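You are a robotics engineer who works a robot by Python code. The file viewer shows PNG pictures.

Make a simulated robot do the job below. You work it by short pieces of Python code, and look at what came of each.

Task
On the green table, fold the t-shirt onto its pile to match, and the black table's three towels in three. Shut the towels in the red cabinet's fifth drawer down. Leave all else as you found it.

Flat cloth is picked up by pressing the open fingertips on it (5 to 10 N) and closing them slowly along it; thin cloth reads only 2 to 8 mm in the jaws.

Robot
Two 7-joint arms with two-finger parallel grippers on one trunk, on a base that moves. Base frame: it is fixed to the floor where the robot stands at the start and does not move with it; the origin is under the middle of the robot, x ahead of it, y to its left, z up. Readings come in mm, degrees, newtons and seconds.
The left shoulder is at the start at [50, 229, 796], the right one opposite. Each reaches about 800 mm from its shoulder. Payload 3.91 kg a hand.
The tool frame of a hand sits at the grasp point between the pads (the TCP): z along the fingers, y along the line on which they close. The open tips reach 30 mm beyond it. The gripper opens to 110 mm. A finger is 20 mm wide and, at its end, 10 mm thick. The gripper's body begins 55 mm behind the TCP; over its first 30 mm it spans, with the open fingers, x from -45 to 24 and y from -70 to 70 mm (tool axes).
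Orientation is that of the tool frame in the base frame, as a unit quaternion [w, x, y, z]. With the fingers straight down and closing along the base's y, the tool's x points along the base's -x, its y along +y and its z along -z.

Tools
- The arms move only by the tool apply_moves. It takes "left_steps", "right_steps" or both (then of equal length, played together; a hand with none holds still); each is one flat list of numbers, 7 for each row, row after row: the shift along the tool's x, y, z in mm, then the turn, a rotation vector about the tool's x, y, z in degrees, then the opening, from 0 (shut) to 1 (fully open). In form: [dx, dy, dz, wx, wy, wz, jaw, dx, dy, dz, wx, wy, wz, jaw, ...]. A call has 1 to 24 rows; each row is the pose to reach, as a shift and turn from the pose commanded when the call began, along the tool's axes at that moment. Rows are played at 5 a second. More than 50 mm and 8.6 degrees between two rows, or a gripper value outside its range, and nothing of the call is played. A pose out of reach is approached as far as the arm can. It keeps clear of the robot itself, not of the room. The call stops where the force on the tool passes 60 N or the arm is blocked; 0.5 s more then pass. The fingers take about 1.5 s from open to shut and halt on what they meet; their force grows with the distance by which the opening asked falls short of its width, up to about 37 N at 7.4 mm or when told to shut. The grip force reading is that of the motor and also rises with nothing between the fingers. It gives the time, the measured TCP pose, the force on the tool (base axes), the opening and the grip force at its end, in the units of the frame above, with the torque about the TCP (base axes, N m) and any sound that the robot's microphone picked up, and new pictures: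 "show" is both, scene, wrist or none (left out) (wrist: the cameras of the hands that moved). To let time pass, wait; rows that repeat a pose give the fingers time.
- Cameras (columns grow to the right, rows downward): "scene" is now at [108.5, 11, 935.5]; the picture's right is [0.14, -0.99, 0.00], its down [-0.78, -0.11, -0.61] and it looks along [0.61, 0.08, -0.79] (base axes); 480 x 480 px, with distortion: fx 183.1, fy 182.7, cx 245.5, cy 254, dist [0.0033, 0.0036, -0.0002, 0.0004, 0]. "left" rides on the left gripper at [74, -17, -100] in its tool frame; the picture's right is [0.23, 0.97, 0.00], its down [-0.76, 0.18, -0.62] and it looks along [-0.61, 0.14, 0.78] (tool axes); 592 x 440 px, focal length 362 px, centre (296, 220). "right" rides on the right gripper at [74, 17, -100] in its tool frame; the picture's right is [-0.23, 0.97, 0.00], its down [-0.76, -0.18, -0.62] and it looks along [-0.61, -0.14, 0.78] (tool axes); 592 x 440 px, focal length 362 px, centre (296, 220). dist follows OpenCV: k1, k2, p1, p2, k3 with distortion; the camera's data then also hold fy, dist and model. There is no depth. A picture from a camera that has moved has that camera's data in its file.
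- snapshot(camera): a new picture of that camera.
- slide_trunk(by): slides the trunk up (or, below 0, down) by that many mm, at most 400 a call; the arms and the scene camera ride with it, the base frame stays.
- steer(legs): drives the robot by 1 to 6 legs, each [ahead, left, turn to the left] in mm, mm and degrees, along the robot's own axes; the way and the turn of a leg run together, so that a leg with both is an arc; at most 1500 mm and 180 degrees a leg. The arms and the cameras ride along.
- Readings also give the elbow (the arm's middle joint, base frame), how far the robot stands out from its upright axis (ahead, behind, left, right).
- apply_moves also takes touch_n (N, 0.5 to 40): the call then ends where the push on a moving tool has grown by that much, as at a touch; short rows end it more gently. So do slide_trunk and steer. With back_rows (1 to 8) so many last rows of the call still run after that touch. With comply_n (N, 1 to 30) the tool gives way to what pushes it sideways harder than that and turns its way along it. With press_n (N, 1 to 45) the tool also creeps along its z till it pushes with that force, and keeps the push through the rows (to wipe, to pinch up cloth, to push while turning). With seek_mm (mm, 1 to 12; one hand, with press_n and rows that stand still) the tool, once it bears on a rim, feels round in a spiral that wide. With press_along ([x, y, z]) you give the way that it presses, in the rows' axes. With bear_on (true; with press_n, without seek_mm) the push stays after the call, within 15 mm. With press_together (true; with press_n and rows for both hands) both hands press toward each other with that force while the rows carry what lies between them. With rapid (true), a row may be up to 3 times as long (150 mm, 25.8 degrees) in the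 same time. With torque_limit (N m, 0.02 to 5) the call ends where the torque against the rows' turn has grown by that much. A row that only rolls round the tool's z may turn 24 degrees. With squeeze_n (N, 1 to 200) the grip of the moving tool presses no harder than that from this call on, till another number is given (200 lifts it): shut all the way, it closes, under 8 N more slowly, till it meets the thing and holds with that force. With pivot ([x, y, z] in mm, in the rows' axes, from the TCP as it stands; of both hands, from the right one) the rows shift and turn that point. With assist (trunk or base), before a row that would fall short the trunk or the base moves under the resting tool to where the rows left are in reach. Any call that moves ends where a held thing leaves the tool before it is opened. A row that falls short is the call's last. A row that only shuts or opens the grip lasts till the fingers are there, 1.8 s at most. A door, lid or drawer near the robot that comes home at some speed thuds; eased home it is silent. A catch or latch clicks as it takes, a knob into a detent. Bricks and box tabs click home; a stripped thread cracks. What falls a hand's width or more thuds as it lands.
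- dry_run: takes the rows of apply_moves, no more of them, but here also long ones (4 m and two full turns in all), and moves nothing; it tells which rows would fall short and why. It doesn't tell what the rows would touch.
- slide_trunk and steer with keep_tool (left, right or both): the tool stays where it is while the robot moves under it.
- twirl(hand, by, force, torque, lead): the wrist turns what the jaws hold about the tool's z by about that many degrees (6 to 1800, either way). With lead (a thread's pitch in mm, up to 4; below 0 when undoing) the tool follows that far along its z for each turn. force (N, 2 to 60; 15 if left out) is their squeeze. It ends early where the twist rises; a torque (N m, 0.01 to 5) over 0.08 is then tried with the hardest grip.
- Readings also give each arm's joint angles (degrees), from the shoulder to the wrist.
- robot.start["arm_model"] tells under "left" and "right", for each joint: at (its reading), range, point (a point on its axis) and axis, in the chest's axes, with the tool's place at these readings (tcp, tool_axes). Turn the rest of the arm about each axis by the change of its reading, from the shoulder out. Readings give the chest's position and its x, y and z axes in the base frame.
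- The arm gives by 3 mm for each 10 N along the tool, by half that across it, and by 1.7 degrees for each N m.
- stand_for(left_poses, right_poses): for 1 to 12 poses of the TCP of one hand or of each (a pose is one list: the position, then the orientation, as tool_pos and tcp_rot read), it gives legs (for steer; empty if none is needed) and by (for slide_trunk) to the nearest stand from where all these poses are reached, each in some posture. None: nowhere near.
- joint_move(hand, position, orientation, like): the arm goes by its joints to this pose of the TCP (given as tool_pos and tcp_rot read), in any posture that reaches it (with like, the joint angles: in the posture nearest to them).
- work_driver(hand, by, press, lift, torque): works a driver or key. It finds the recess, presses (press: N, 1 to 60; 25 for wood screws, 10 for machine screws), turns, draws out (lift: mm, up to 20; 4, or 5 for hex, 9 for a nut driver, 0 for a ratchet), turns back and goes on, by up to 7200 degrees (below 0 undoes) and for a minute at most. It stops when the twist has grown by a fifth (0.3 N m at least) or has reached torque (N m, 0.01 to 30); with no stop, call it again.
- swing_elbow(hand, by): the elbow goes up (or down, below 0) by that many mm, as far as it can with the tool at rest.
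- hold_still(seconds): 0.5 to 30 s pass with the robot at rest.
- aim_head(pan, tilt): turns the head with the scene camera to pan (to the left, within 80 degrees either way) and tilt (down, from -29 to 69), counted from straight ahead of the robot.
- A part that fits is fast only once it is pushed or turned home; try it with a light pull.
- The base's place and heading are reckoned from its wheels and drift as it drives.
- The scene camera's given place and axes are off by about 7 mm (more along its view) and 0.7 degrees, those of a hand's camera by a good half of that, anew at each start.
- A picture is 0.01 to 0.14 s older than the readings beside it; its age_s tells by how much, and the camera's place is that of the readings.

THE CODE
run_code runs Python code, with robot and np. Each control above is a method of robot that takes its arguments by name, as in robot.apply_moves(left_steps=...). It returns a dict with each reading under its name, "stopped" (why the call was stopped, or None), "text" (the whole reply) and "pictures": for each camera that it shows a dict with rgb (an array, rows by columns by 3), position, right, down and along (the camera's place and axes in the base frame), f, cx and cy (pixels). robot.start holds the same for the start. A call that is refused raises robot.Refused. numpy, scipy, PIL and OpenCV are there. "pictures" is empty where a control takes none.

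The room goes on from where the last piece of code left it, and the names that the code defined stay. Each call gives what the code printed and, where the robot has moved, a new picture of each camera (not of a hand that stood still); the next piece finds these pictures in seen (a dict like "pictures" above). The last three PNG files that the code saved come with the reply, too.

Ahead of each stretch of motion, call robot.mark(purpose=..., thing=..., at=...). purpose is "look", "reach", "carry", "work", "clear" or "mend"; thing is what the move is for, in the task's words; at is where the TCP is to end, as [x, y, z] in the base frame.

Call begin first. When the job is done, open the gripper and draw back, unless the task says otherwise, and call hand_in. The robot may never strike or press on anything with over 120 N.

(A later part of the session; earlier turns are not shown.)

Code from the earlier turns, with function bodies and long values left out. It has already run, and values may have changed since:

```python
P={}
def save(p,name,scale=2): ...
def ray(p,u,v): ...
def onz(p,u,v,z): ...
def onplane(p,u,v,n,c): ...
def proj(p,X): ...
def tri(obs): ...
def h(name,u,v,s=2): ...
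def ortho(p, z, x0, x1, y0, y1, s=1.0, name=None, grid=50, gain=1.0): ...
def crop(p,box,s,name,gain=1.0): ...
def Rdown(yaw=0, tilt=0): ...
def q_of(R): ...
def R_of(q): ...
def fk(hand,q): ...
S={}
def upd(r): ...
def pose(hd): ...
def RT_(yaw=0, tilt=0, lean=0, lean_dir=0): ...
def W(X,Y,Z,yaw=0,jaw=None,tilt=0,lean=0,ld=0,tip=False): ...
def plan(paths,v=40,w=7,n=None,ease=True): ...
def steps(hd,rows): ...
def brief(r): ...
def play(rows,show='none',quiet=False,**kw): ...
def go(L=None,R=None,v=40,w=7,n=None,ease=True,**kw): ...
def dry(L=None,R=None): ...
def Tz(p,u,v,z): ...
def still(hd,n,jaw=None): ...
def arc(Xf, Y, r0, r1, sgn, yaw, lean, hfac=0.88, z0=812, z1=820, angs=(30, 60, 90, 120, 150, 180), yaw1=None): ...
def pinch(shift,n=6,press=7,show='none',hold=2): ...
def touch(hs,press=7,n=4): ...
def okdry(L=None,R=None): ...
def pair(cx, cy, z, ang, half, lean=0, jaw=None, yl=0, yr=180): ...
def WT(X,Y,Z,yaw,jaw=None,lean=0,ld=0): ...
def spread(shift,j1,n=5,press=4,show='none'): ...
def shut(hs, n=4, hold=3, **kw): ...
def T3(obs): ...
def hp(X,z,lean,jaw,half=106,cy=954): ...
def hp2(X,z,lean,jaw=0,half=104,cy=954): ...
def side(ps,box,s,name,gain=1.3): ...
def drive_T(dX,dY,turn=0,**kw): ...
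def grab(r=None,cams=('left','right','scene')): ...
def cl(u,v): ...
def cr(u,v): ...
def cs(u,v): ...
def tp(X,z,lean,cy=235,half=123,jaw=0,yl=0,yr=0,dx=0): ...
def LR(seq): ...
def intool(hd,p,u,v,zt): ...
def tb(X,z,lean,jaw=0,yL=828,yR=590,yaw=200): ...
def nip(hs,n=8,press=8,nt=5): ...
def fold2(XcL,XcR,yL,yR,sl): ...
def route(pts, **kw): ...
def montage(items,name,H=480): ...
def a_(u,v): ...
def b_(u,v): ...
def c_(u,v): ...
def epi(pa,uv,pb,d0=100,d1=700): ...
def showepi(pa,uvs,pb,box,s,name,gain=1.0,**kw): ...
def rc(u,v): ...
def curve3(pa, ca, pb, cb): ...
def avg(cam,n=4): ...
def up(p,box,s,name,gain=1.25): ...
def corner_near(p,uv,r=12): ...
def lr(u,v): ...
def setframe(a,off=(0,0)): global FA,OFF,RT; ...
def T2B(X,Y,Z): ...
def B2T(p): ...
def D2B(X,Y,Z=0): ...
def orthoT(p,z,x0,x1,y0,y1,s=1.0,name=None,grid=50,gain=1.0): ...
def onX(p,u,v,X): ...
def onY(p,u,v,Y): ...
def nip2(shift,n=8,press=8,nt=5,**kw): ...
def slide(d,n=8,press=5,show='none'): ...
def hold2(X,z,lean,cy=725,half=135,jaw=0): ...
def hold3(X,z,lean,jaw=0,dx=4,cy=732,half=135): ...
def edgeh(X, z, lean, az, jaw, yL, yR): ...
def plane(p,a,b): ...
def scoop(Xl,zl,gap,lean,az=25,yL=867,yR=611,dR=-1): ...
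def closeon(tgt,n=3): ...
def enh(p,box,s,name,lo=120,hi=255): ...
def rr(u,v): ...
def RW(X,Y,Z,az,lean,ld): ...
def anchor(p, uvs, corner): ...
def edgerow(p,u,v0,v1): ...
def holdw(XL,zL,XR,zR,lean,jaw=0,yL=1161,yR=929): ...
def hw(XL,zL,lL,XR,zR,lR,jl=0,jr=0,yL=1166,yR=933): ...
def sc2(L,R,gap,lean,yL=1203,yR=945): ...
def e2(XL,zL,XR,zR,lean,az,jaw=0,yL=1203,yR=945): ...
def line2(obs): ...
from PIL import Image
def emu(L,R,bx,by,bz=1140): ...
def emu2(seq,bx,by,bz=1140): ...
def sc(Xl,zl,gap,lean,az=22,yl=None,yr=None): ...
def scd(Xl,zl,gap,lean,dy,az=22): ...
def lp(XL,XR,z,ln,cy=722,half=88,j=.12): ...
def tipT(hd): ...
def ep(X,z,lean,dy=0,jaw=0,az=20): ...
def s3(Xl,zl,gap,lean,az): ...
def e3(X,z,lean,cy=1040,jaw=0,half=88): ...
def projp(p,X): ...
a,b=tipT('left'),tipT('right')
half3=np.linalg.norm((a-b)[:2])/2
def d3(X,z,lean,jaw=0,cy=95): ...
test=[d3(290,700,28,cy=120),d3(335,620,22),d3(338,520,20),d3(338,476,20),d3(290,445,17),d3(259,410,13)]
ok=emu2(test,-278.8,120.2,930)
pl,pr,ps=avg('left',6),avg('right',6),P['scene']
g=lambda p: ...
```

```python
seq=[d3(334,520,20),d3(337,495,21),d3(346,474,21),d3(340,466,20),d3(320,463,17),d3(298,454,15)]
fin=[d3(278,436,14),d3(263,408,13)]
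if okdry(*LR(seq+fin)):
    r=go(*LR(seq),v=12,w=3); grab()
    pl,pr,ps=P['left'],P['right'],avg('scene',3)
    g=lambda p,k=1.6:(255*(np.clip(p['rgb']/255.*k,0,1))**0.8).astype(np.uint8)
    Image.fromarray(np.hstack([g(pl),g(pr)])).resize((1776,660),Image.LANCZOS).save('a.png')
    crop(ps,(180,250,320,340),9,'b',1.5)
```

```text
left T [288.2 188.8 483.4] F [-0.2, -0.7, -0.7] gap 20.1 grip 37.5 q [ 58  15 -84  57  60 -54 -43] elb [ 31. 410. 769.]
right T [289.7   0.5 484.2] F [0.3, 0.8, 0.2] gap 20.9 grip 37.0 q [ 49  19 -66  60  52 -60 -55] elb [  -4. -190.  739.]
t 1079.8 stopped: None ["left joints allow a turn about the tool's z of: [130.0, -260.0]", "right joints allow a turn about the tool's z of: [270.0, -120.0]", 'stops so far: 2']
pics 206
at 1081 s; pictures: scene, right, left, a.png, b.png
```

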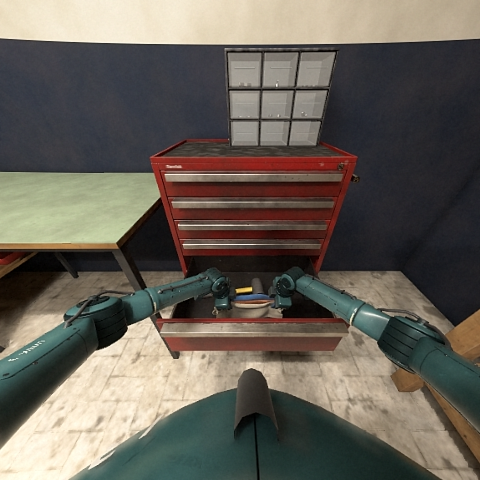

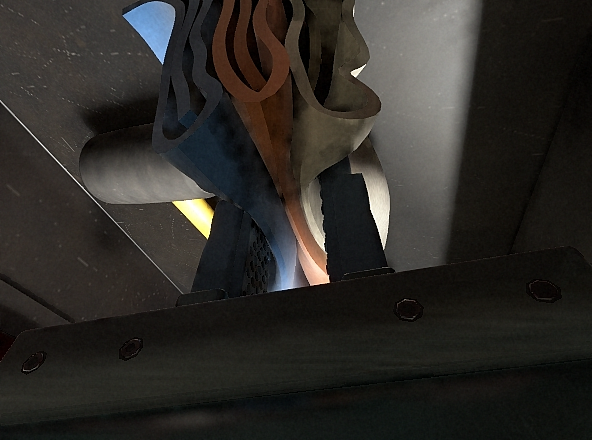

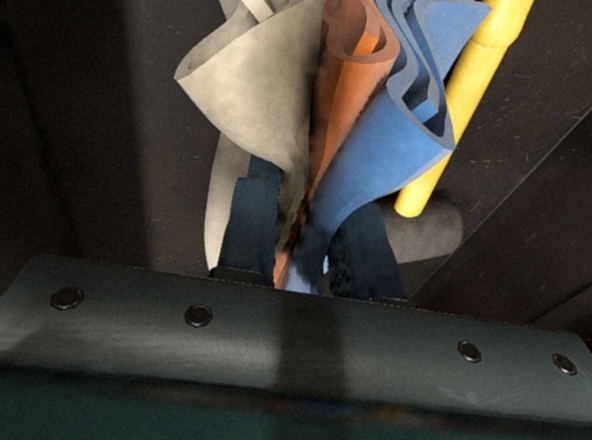

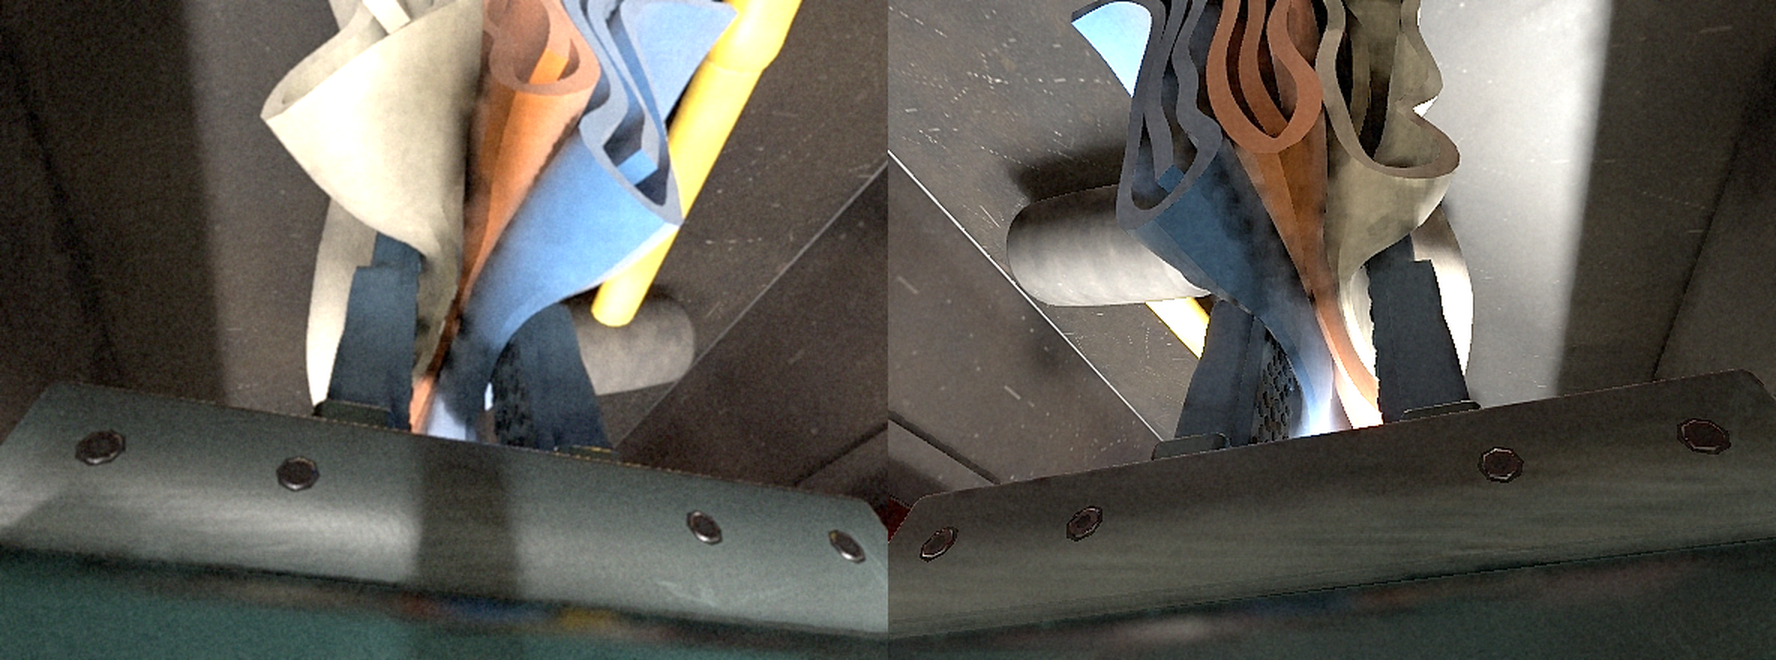

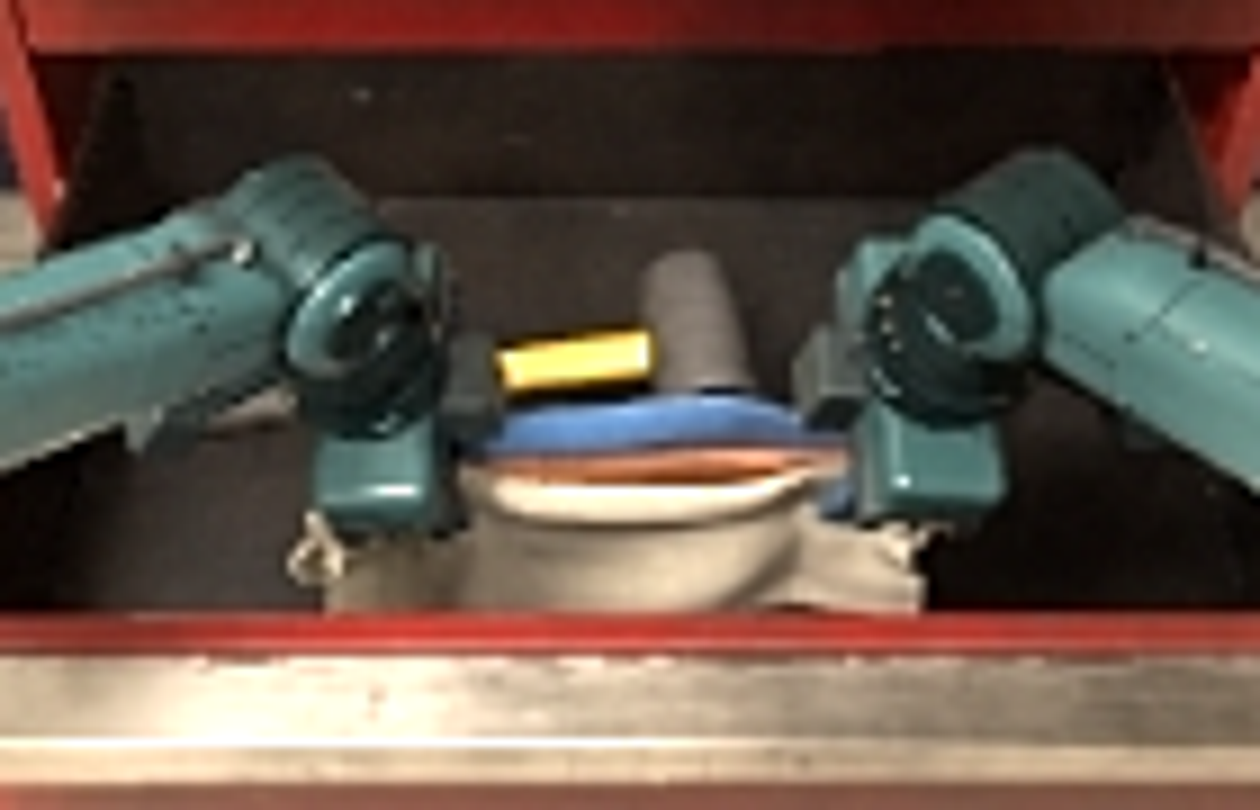

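```python
print('white bottom scene',Tz(ps,180+800/9,250+603/9+3,356),Tz(ps,180+920/9,250+612/9+3,356))
print('blue flap corners',Tz(pl,492,7,356),Tz(pr,122,12,356))
print('mallet',T3([(pl,408,213),(ps,180+652/9,250+350/9+3)]))
print('white bulge',onY(pl,205,220,95),onY(pr,389,210,95))
print('wall foot',Tz(pl,10,60,353),Tz(pl,82,255,353),Tz(pr,580,50,353),Tz(pr,512,250,353))
print('back',Tz(pl,590,110,353),Tz(pr,2,102,353))
```

```text
white bottom scene [298.2  15.9 356. ] [292.8 -42.5 356. ]
blue flap corners [431.  227.4 356. ] [419.7 -33.9 356. ]
mallet (array([427.,  85., 396.]), [1.2, 1.2])
white bulge [265.  95. 409.] [266.  95. 399.]
wall foot [166.7 160.2 353. ] [167.4 -16.9 353. ] [171.4  22.9 353. ] [169.5 198.1 353. ]
back [588.7 167.5 353. ] [583.4  14.3 353. ]
at 1081 s; pictures: none, as the robot has not moved
```

```python
fin=[d3(278,439,14),d3(262,412,13)]
r=go(*LR(fin),v=8,w=3,touch_n=8,ease=False); grab()
def look3(box=(180,250,320,340)):
    global pl,pr,ps
    pl,pr,ps=P['left'],P['right'],P['scene']
    g=lambda p,k=1.4:(255*(np.clip(p['rgb']/255.*k,0,1))**0.8).astype(np.uint8)
    Image.fromarray(np.hstack([g(pl),g(pr)])).resize((1776,660),Image.LANCZOS).save('a.png')
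    crop(ps,box,9,'b',1.5)
look3()
```

```text
left T [254.9 189.  441.8] F [-0.3, -1.2, 0.5] gap 20.1 grip 36.5 q [ 53  15 -86  58  58 -51 -41] elb [ 16. 412. 749.]
right T [253.5   0.5 441.1] F [0.5, 0.9, 1.1] gap 20.9 grip 37.1 q [ 45  20 -68  62  51 -56 -53] elb [ -21. -196.  723.]
t 1085.9 stopped: None ["left joints allow a turn about the tool's z of: [130.0, -250.0]", "right joints allow a turn about the tool's z of: [260.0, -130.0]", 'stops so far: 2']
pics 207
at 1087 s; pictures: scene, right, left, a.png, b.png
```

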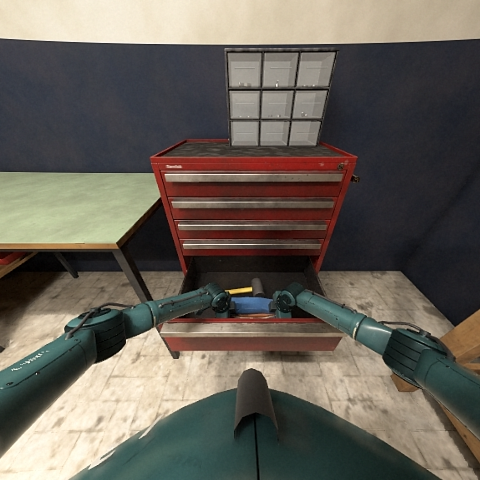

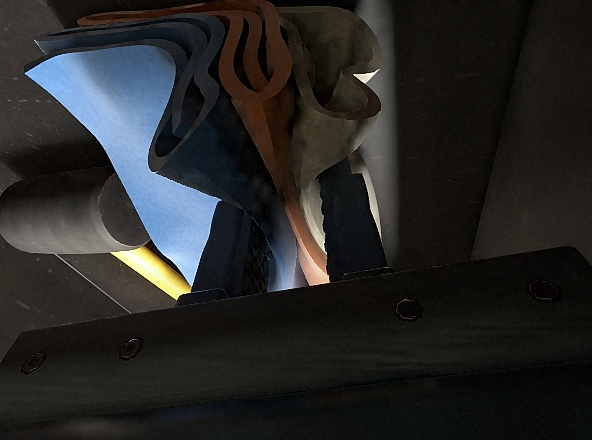

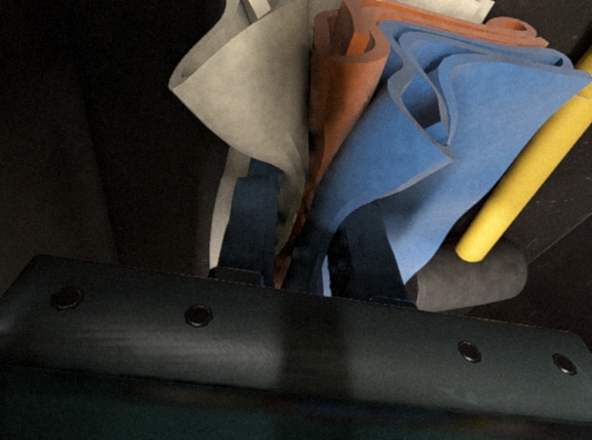

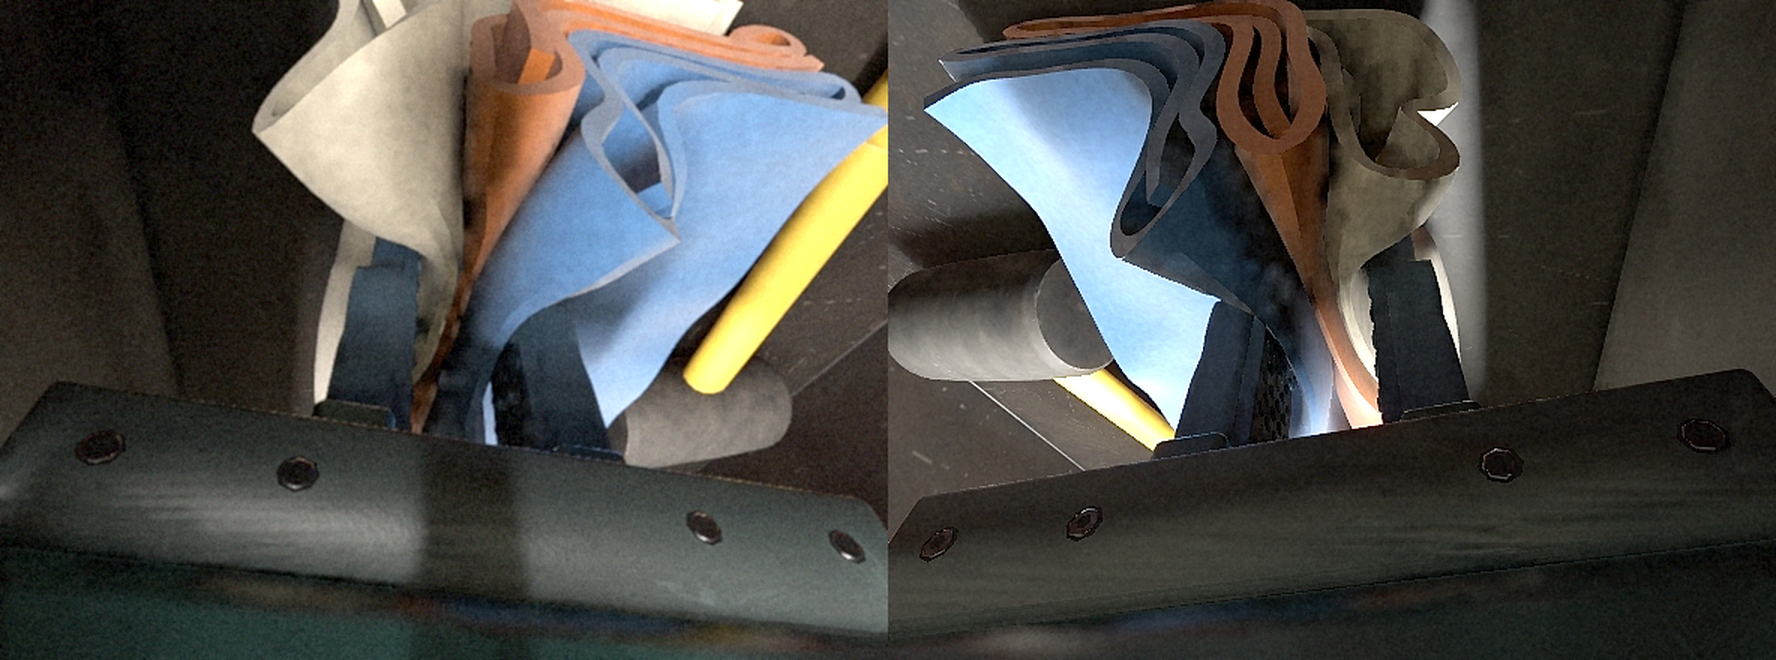

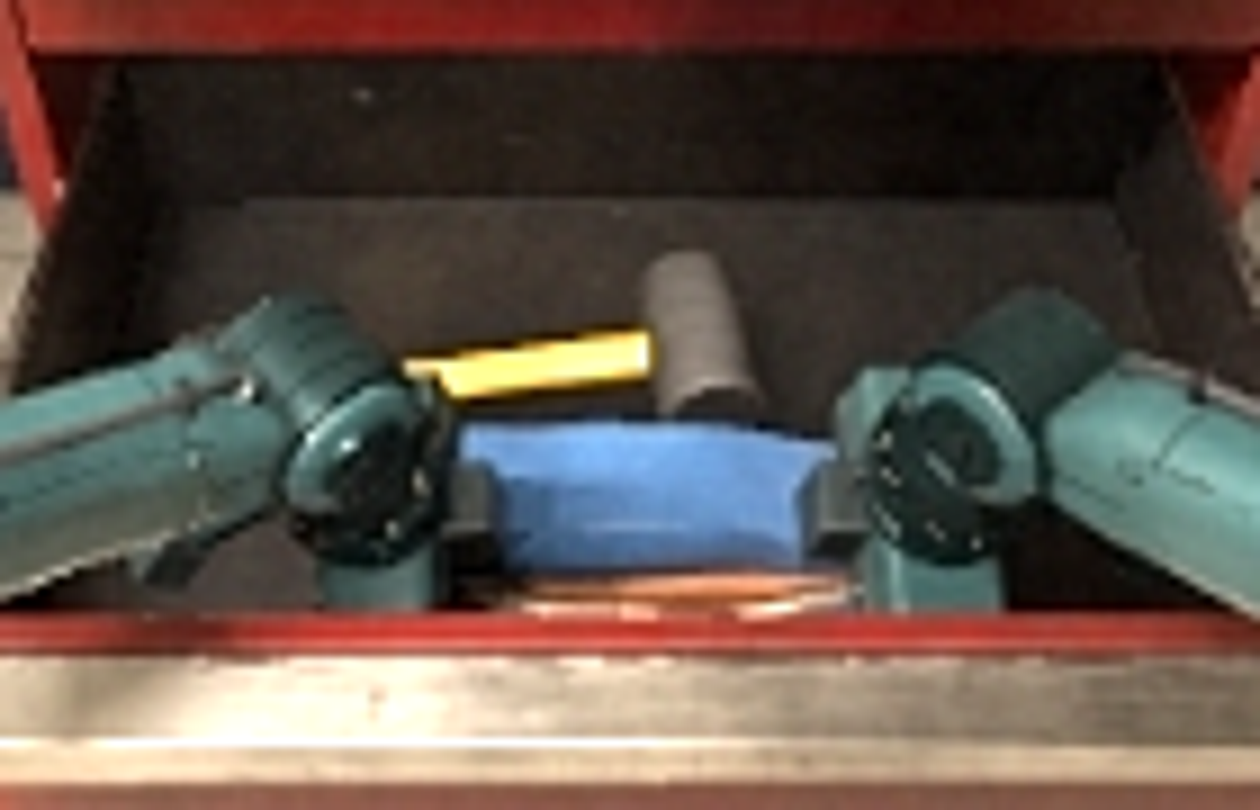

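```python
print('white far',Tz(pl,494,3,366),'blue far',Tz(pr,24,70,385),Tz(pr,150,238,390),'white bulge',onY(pr,383,225,60),onY(pl,210,230,130))
seq=[d3(252,414,8,40/110),d3(242,420,2,66/110),d3(241,445,0,72/110),d3(246,480,0,72/110)]
if okdry(*LR(seq)):
    robot.mark(purpose='clear',thing='the stack of three towels',at=[float(x) for x in seq[-1][0][0]])
    r=go(*LR(seq),v=10,w=3,touch_n=10,ease=False); grab(); look3()
```

```text
white far [347.3 242.4 366. ] blue far [387.5 -38.5 385. ] [391.5  85.5 390. ] white bulge [228.  60. 399.] [229. 130. 404.]
left T [247.3 188.9 509.3] F [-0.2, 0.2, -0.1] gap 71.4 grip 0.0 q [ 59  15 -80  59  72 -70 -47] elb [ 34. 413. 777.]
right T [247.5   2.2 509.8] F [0.2, -0.5, 0.7] gap 72.6 grip 0.1 q [ 52  20 -65  62  63 -77 -55] elb [   4. -194.  751.]
t 1093.0 stopped: None ["left joints allow a turn about the tool's z of: [120.0, -250.0]", "right joints allow a turn about the tool's z of: [260.0, -120.0]", 'stops so far: 2']
pics 208
at 1093 s; pictures: scene, right, left, a.png, b.png
```

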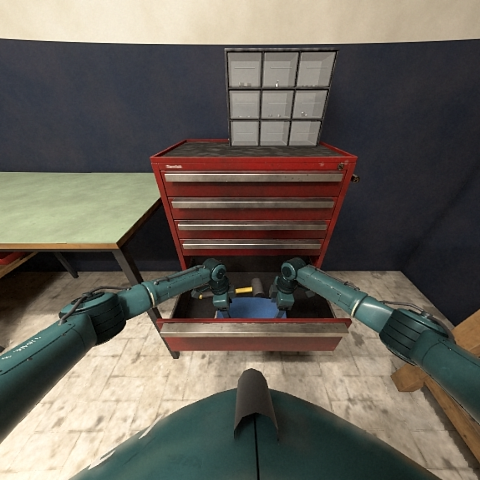

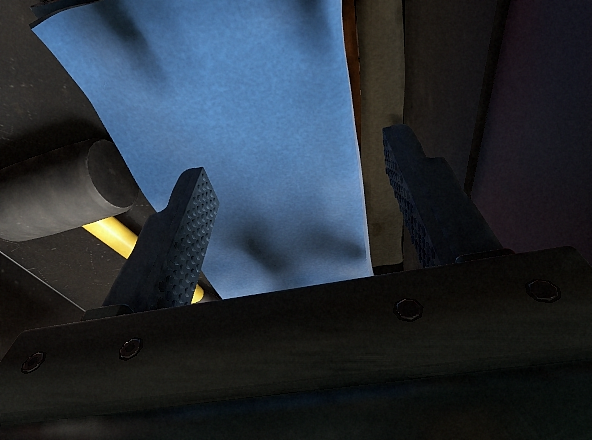

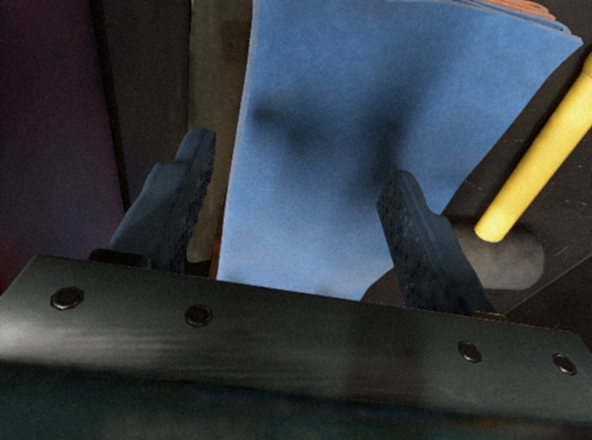

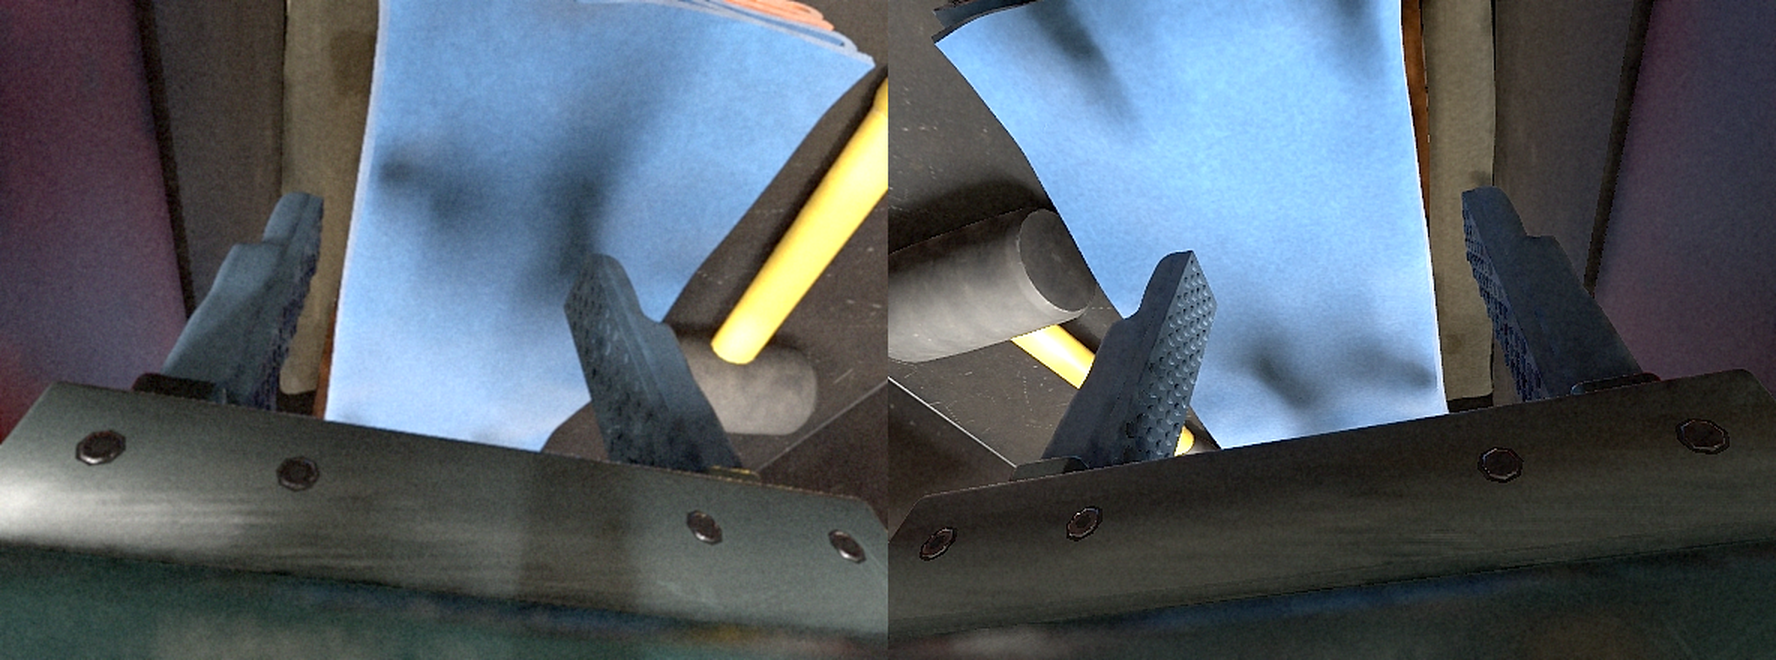

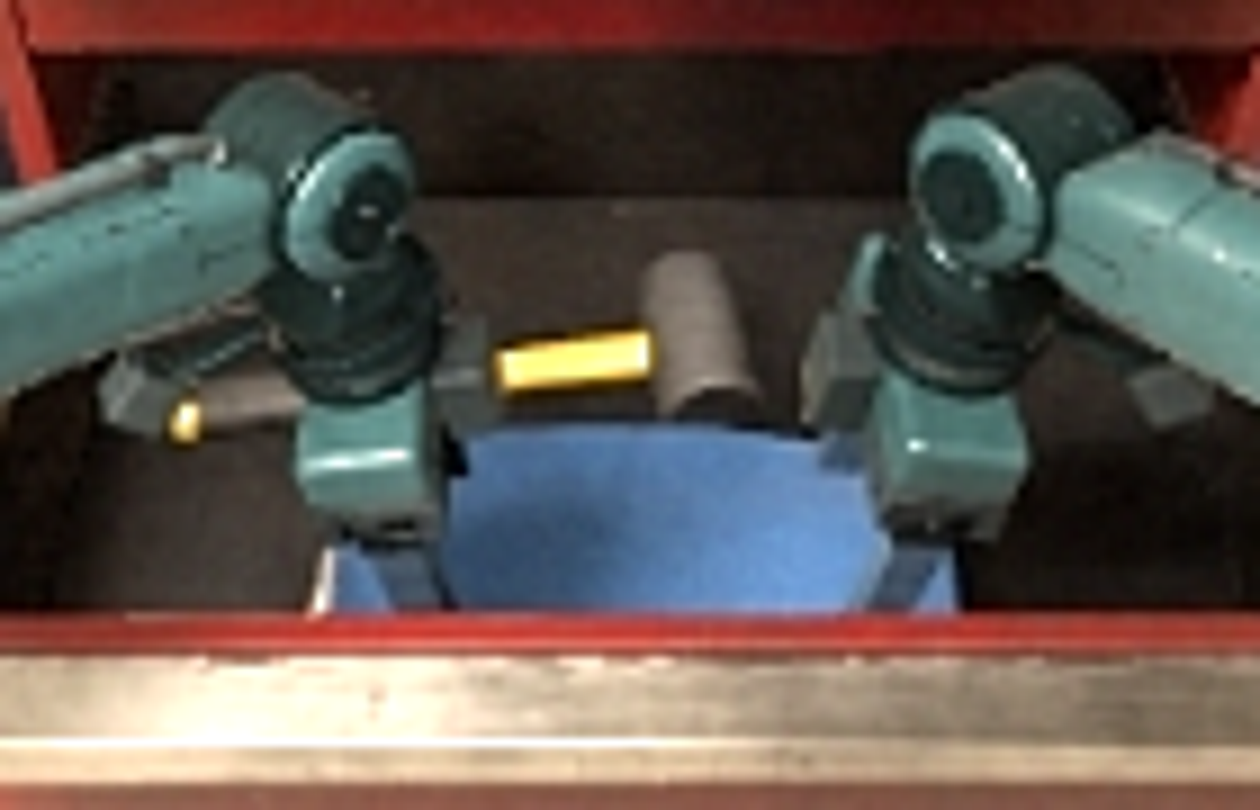

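```python
print('near creases: white',Tz(pl,190,60,365),Tz(pr,403,60,365),'blue',Tz(pl,243,100,400),Tz(pr,352,100,400))
seq=[e3(265,530,3,95,.5,165)]
if okdry(*LR(seq)):
    r=go(*LR(seq),v=30); grab(); avg('left',5); avg('right',5); avg('scene',3); look3()
```

```text
near creases: white [174.  157.8 365. ] [174.1  33.  365. ] blue [214.1 159.4 400. ] [213.   31.6 400. ]
left T [262.9 265.9 559.4] F [-0.8, 0.1, 0.0] gap 56.6 grip 0.2 q [ 63  29 -79  72  74 -71 -49] elb [ 23. 485. 804.]
right T [263.6 -76.  559.5] F [0.1, -0.5, 0.4] gap 56.2 grip 0.2 q [ 54  31 -61  70  66 -80 -60] elb [  -9. -250.  773.]
t 1094.4 stopped: None ["left joints allow a turn about the tool's z of: [120.0, -270.0]", "right joints allow a turn about the tool's z of: [280.0, -110.0]", 'stops so far: 2']
pics 209
at 1094 s; pictures: scene, right, left, a.png, b.png
```

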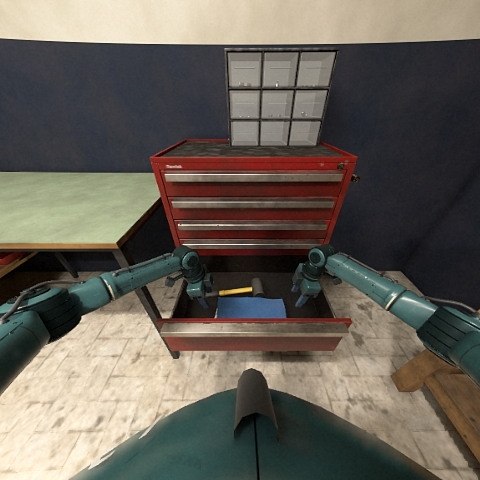

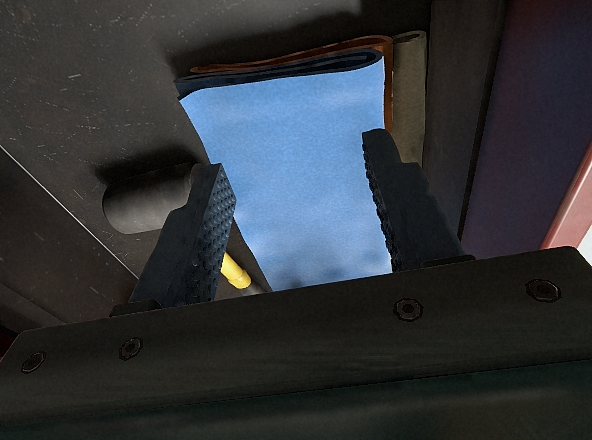

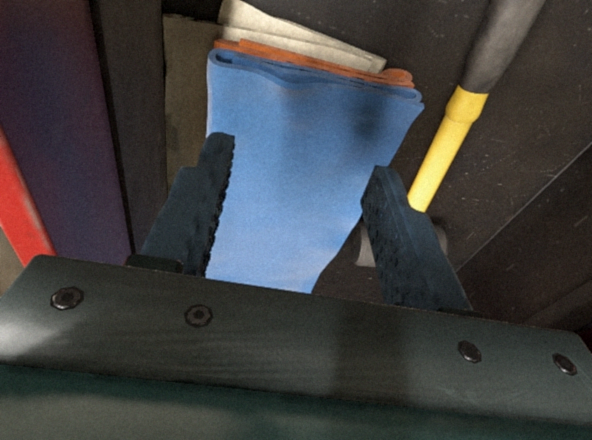

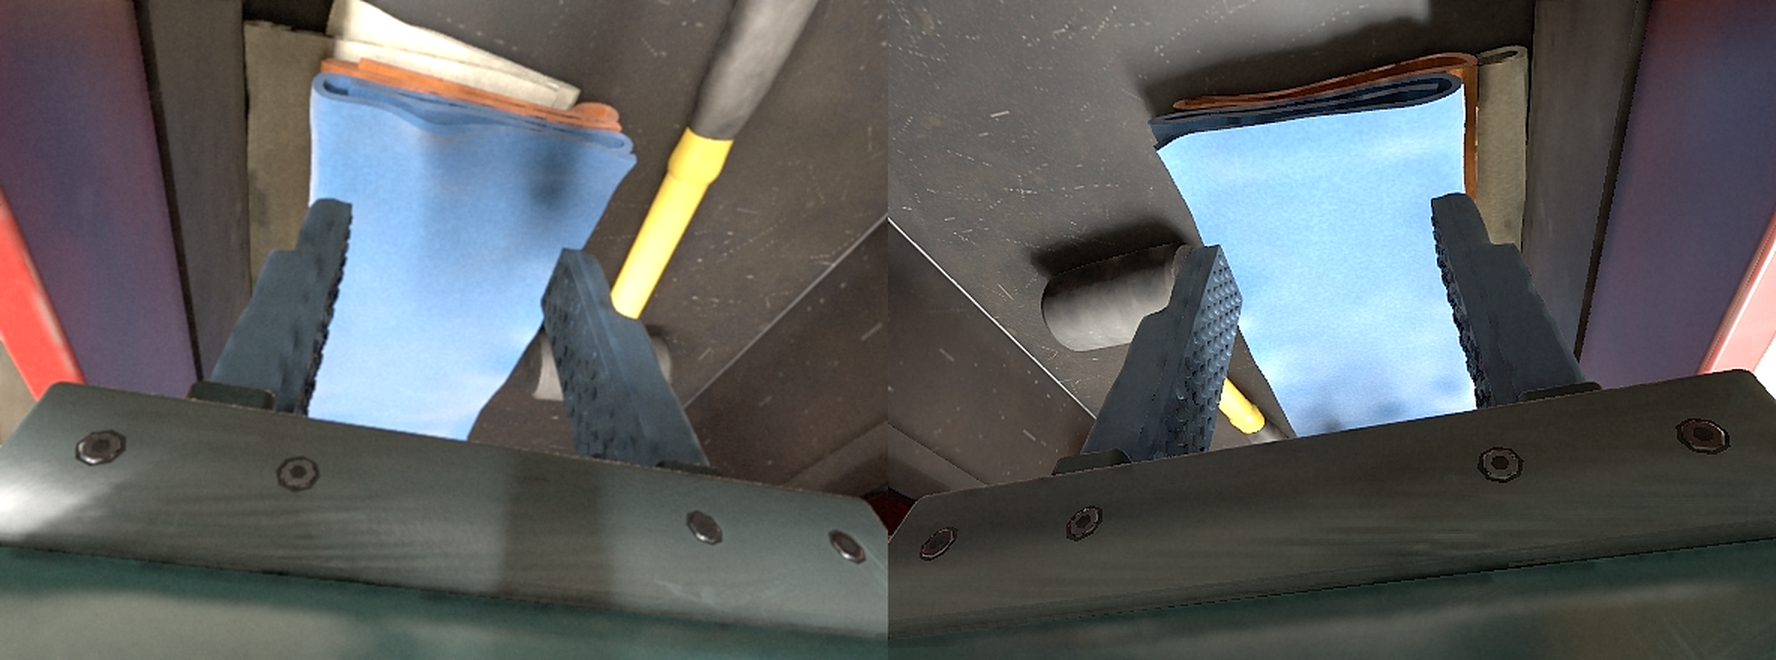

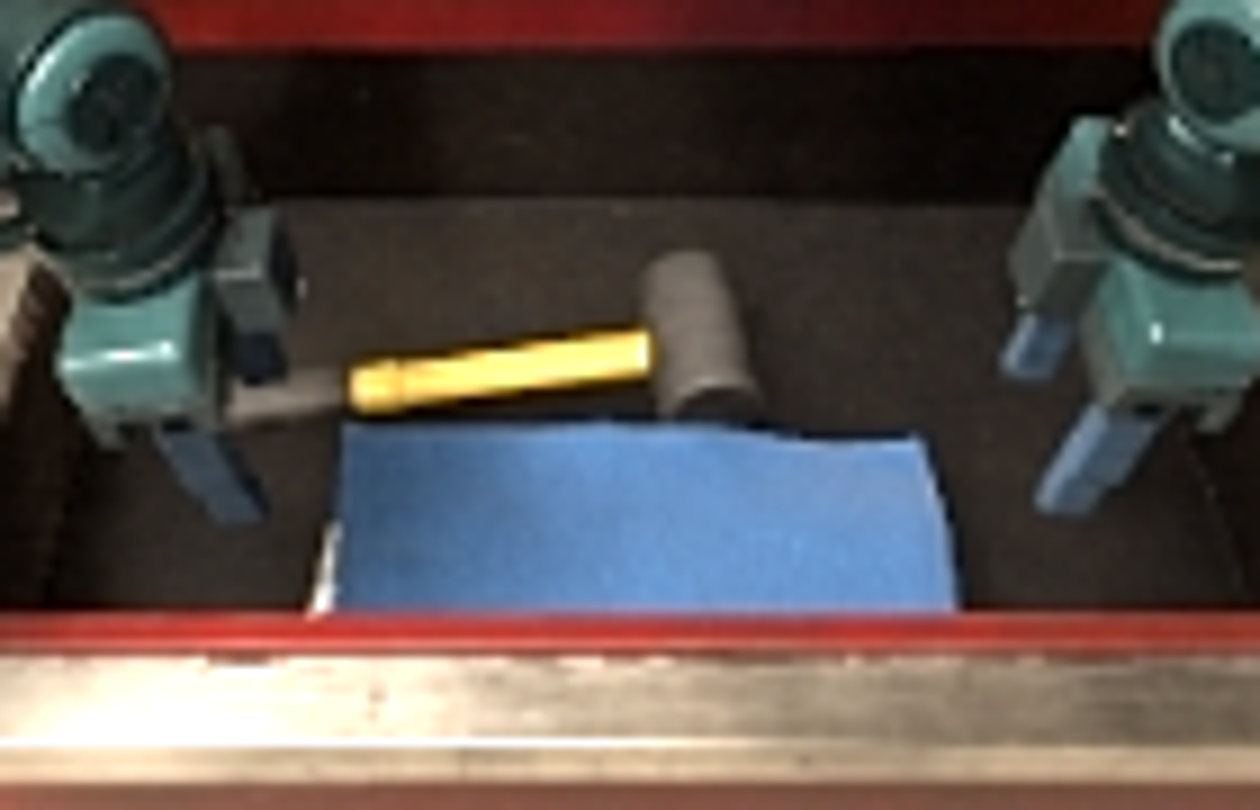

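```python
crop(pl,(140,0,440,130),5,'a',1.6)
crop(pr,(160,10,450,130),5,'b',2.2)
print('white L: crease end',Tz(pl,164,15,364),'flap corner',Tz(pl,222,2,364),'far crease end',Tz(pl,386,60,360),'top flap corner',Tz(pl,372,66,368))
print('white R: crease end',Tz(pr,426,33,364))
print('orange L',Tz(pl,214,42,388),Tz(pl,414,78,368),'R',Tz(pr,392,40,385),Tz(pr,191,69,365))
print('blue L',Tz(pl,208,56,405),Tz(pl,424,102,385),'R',Tz(pr,383,56,400),Tz(pr,177,92,375))
```

```text
white L: crease end [174.7 238.4 364. ] flap corner [214.3 255.9 364. ] far crease end [344.3 241.5 360. ] top flap corner [332.6 237.8 368. ]
white R: crease end [174.1 -37.7 364. ]
orange L [213.1 238.2 388. ] [369.5 236.  368. ] R [201.9 -47.8 385. ] [354.7 -51.4 365. ]
blue L [211.5 235.9 405. ] [378.9 226.5 385. ] R [210.5 -45.3 400. ] [369.9 -40.4 375. ]
at 1094 s; pictures: a.png, b.png
```

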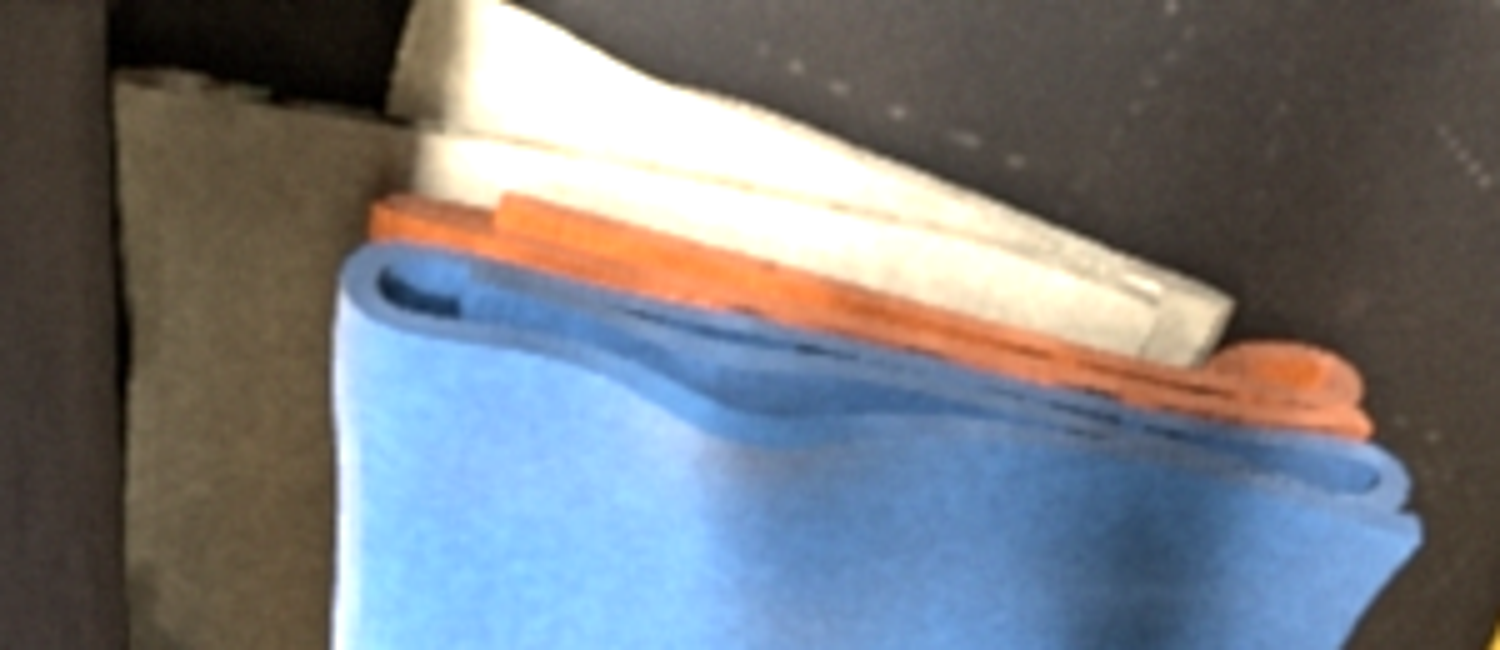

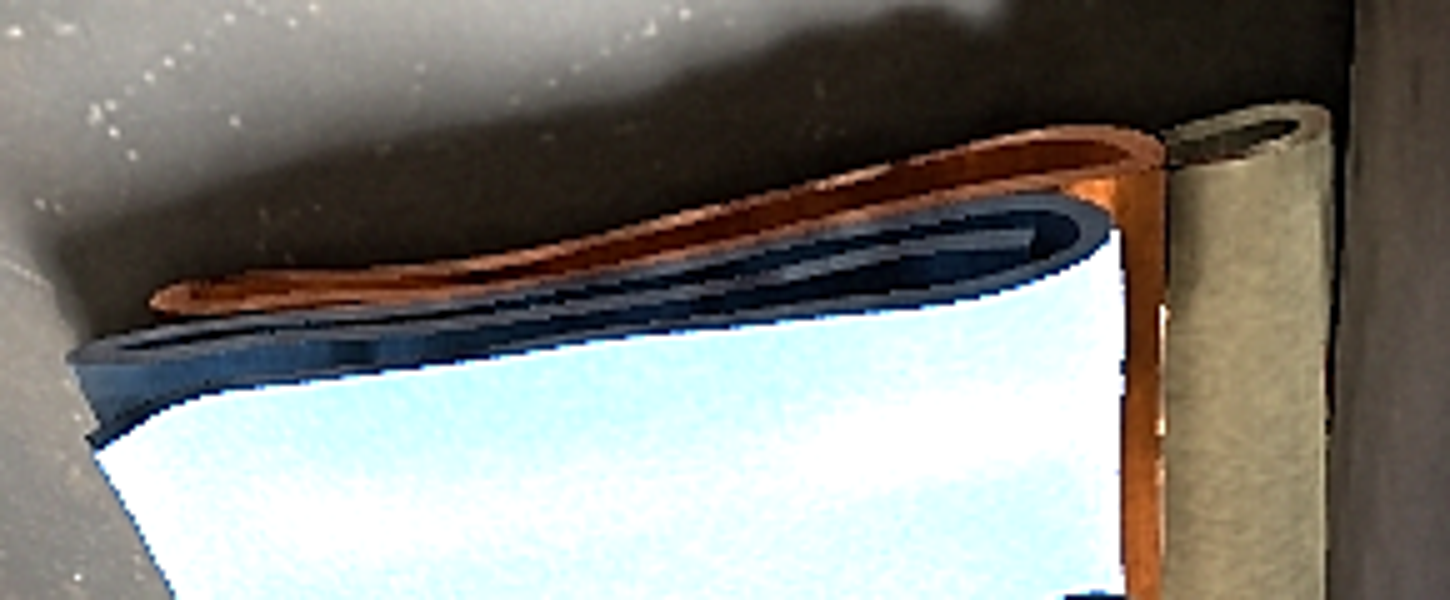

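```python
Lidle=[e3(260,600,8,95,.45,172)[0],WT(220,275,660,-90,.4,lean=15),WT(200,280,690,-90,.4,lean=20),WT(195,280,700,-90,.4,lean=20)]
for Yp,ln in((50,45),(40,40),(20,48),(0,52)):
    Rp=[WT(250,-65,600,90,.3,lean=10),WT(160,-30,612,90,.1,lean=ln-15),WT(102,Yp-10,580,90,0,lean=ln-3),WT(98,Yp,533,90,0,lean=ln)]
    push=[WT(250,Yp,533,90,0,lean=ln+5),WT(400,Yp,533,90,0,lean=62),WT(452,Yp,533,90,0,lean=66)]
    print(Yp,ln,okdry(Lidle+[Lidle[-1]]*3,Rp+push))
```

```text
50 45 True
40 40 True
20 48 True
0 52 True
at 1094 s; pictures: scene
```

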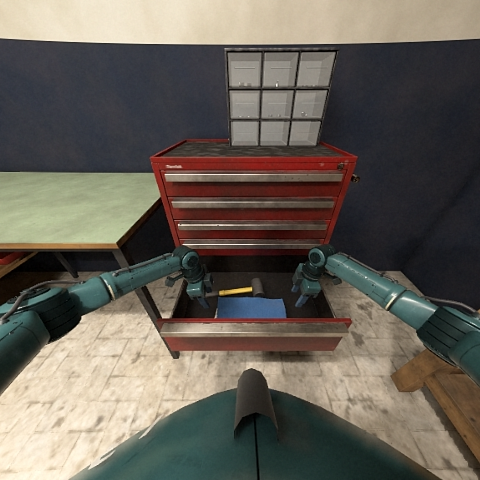

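```python
Yp,ln=50,46
Rp=[WT(250,-65,600,90,.3,lean=10),WT(160,-25,612,90,.1,lean=ln-15),WT(100,Yp-10,580,90,0,lean=ln-3),WT(94,Yp,534,90,0,lean=ln)]
if okdry(Lidle,Rp):
    robot.mark(purpose='reach',thing="red cabinet's fifth drawer handle",at=[float(x) for x in Rp[-1][0]])
    r=go(Lidle,Rp,v=35); grab(); save(P['scene'],'s'); save(P['left'],'l',1.5); save(P['right'],'r',1.5)
```

```text
left T [184.7 279.7 728.8] F [-0.5, 0.8, -0.7] gap 45.6 grip 0.1 q [ 76  44 -77 116  63 -90 -20] elb [  1. 554. 875.]
right T [ 72.7  51.2 553.1] F [-0.1, -0.4, 0.4] gap 0.0 grip 29.2 q [ 35  31 -90 121 -12 -90   0] elb [ -79. -248.  702.]
t 1097.1 stopped: None ["left joints allow a turn about the tool's z of: [160.0, -210.0]", "right joints allow a turn about the tool's z of: [30.0, -230.0]", 'stops so far: 2']
pics 210
at 1097 s; pictures: scene, right, left, s.png, l.png, r.png
```

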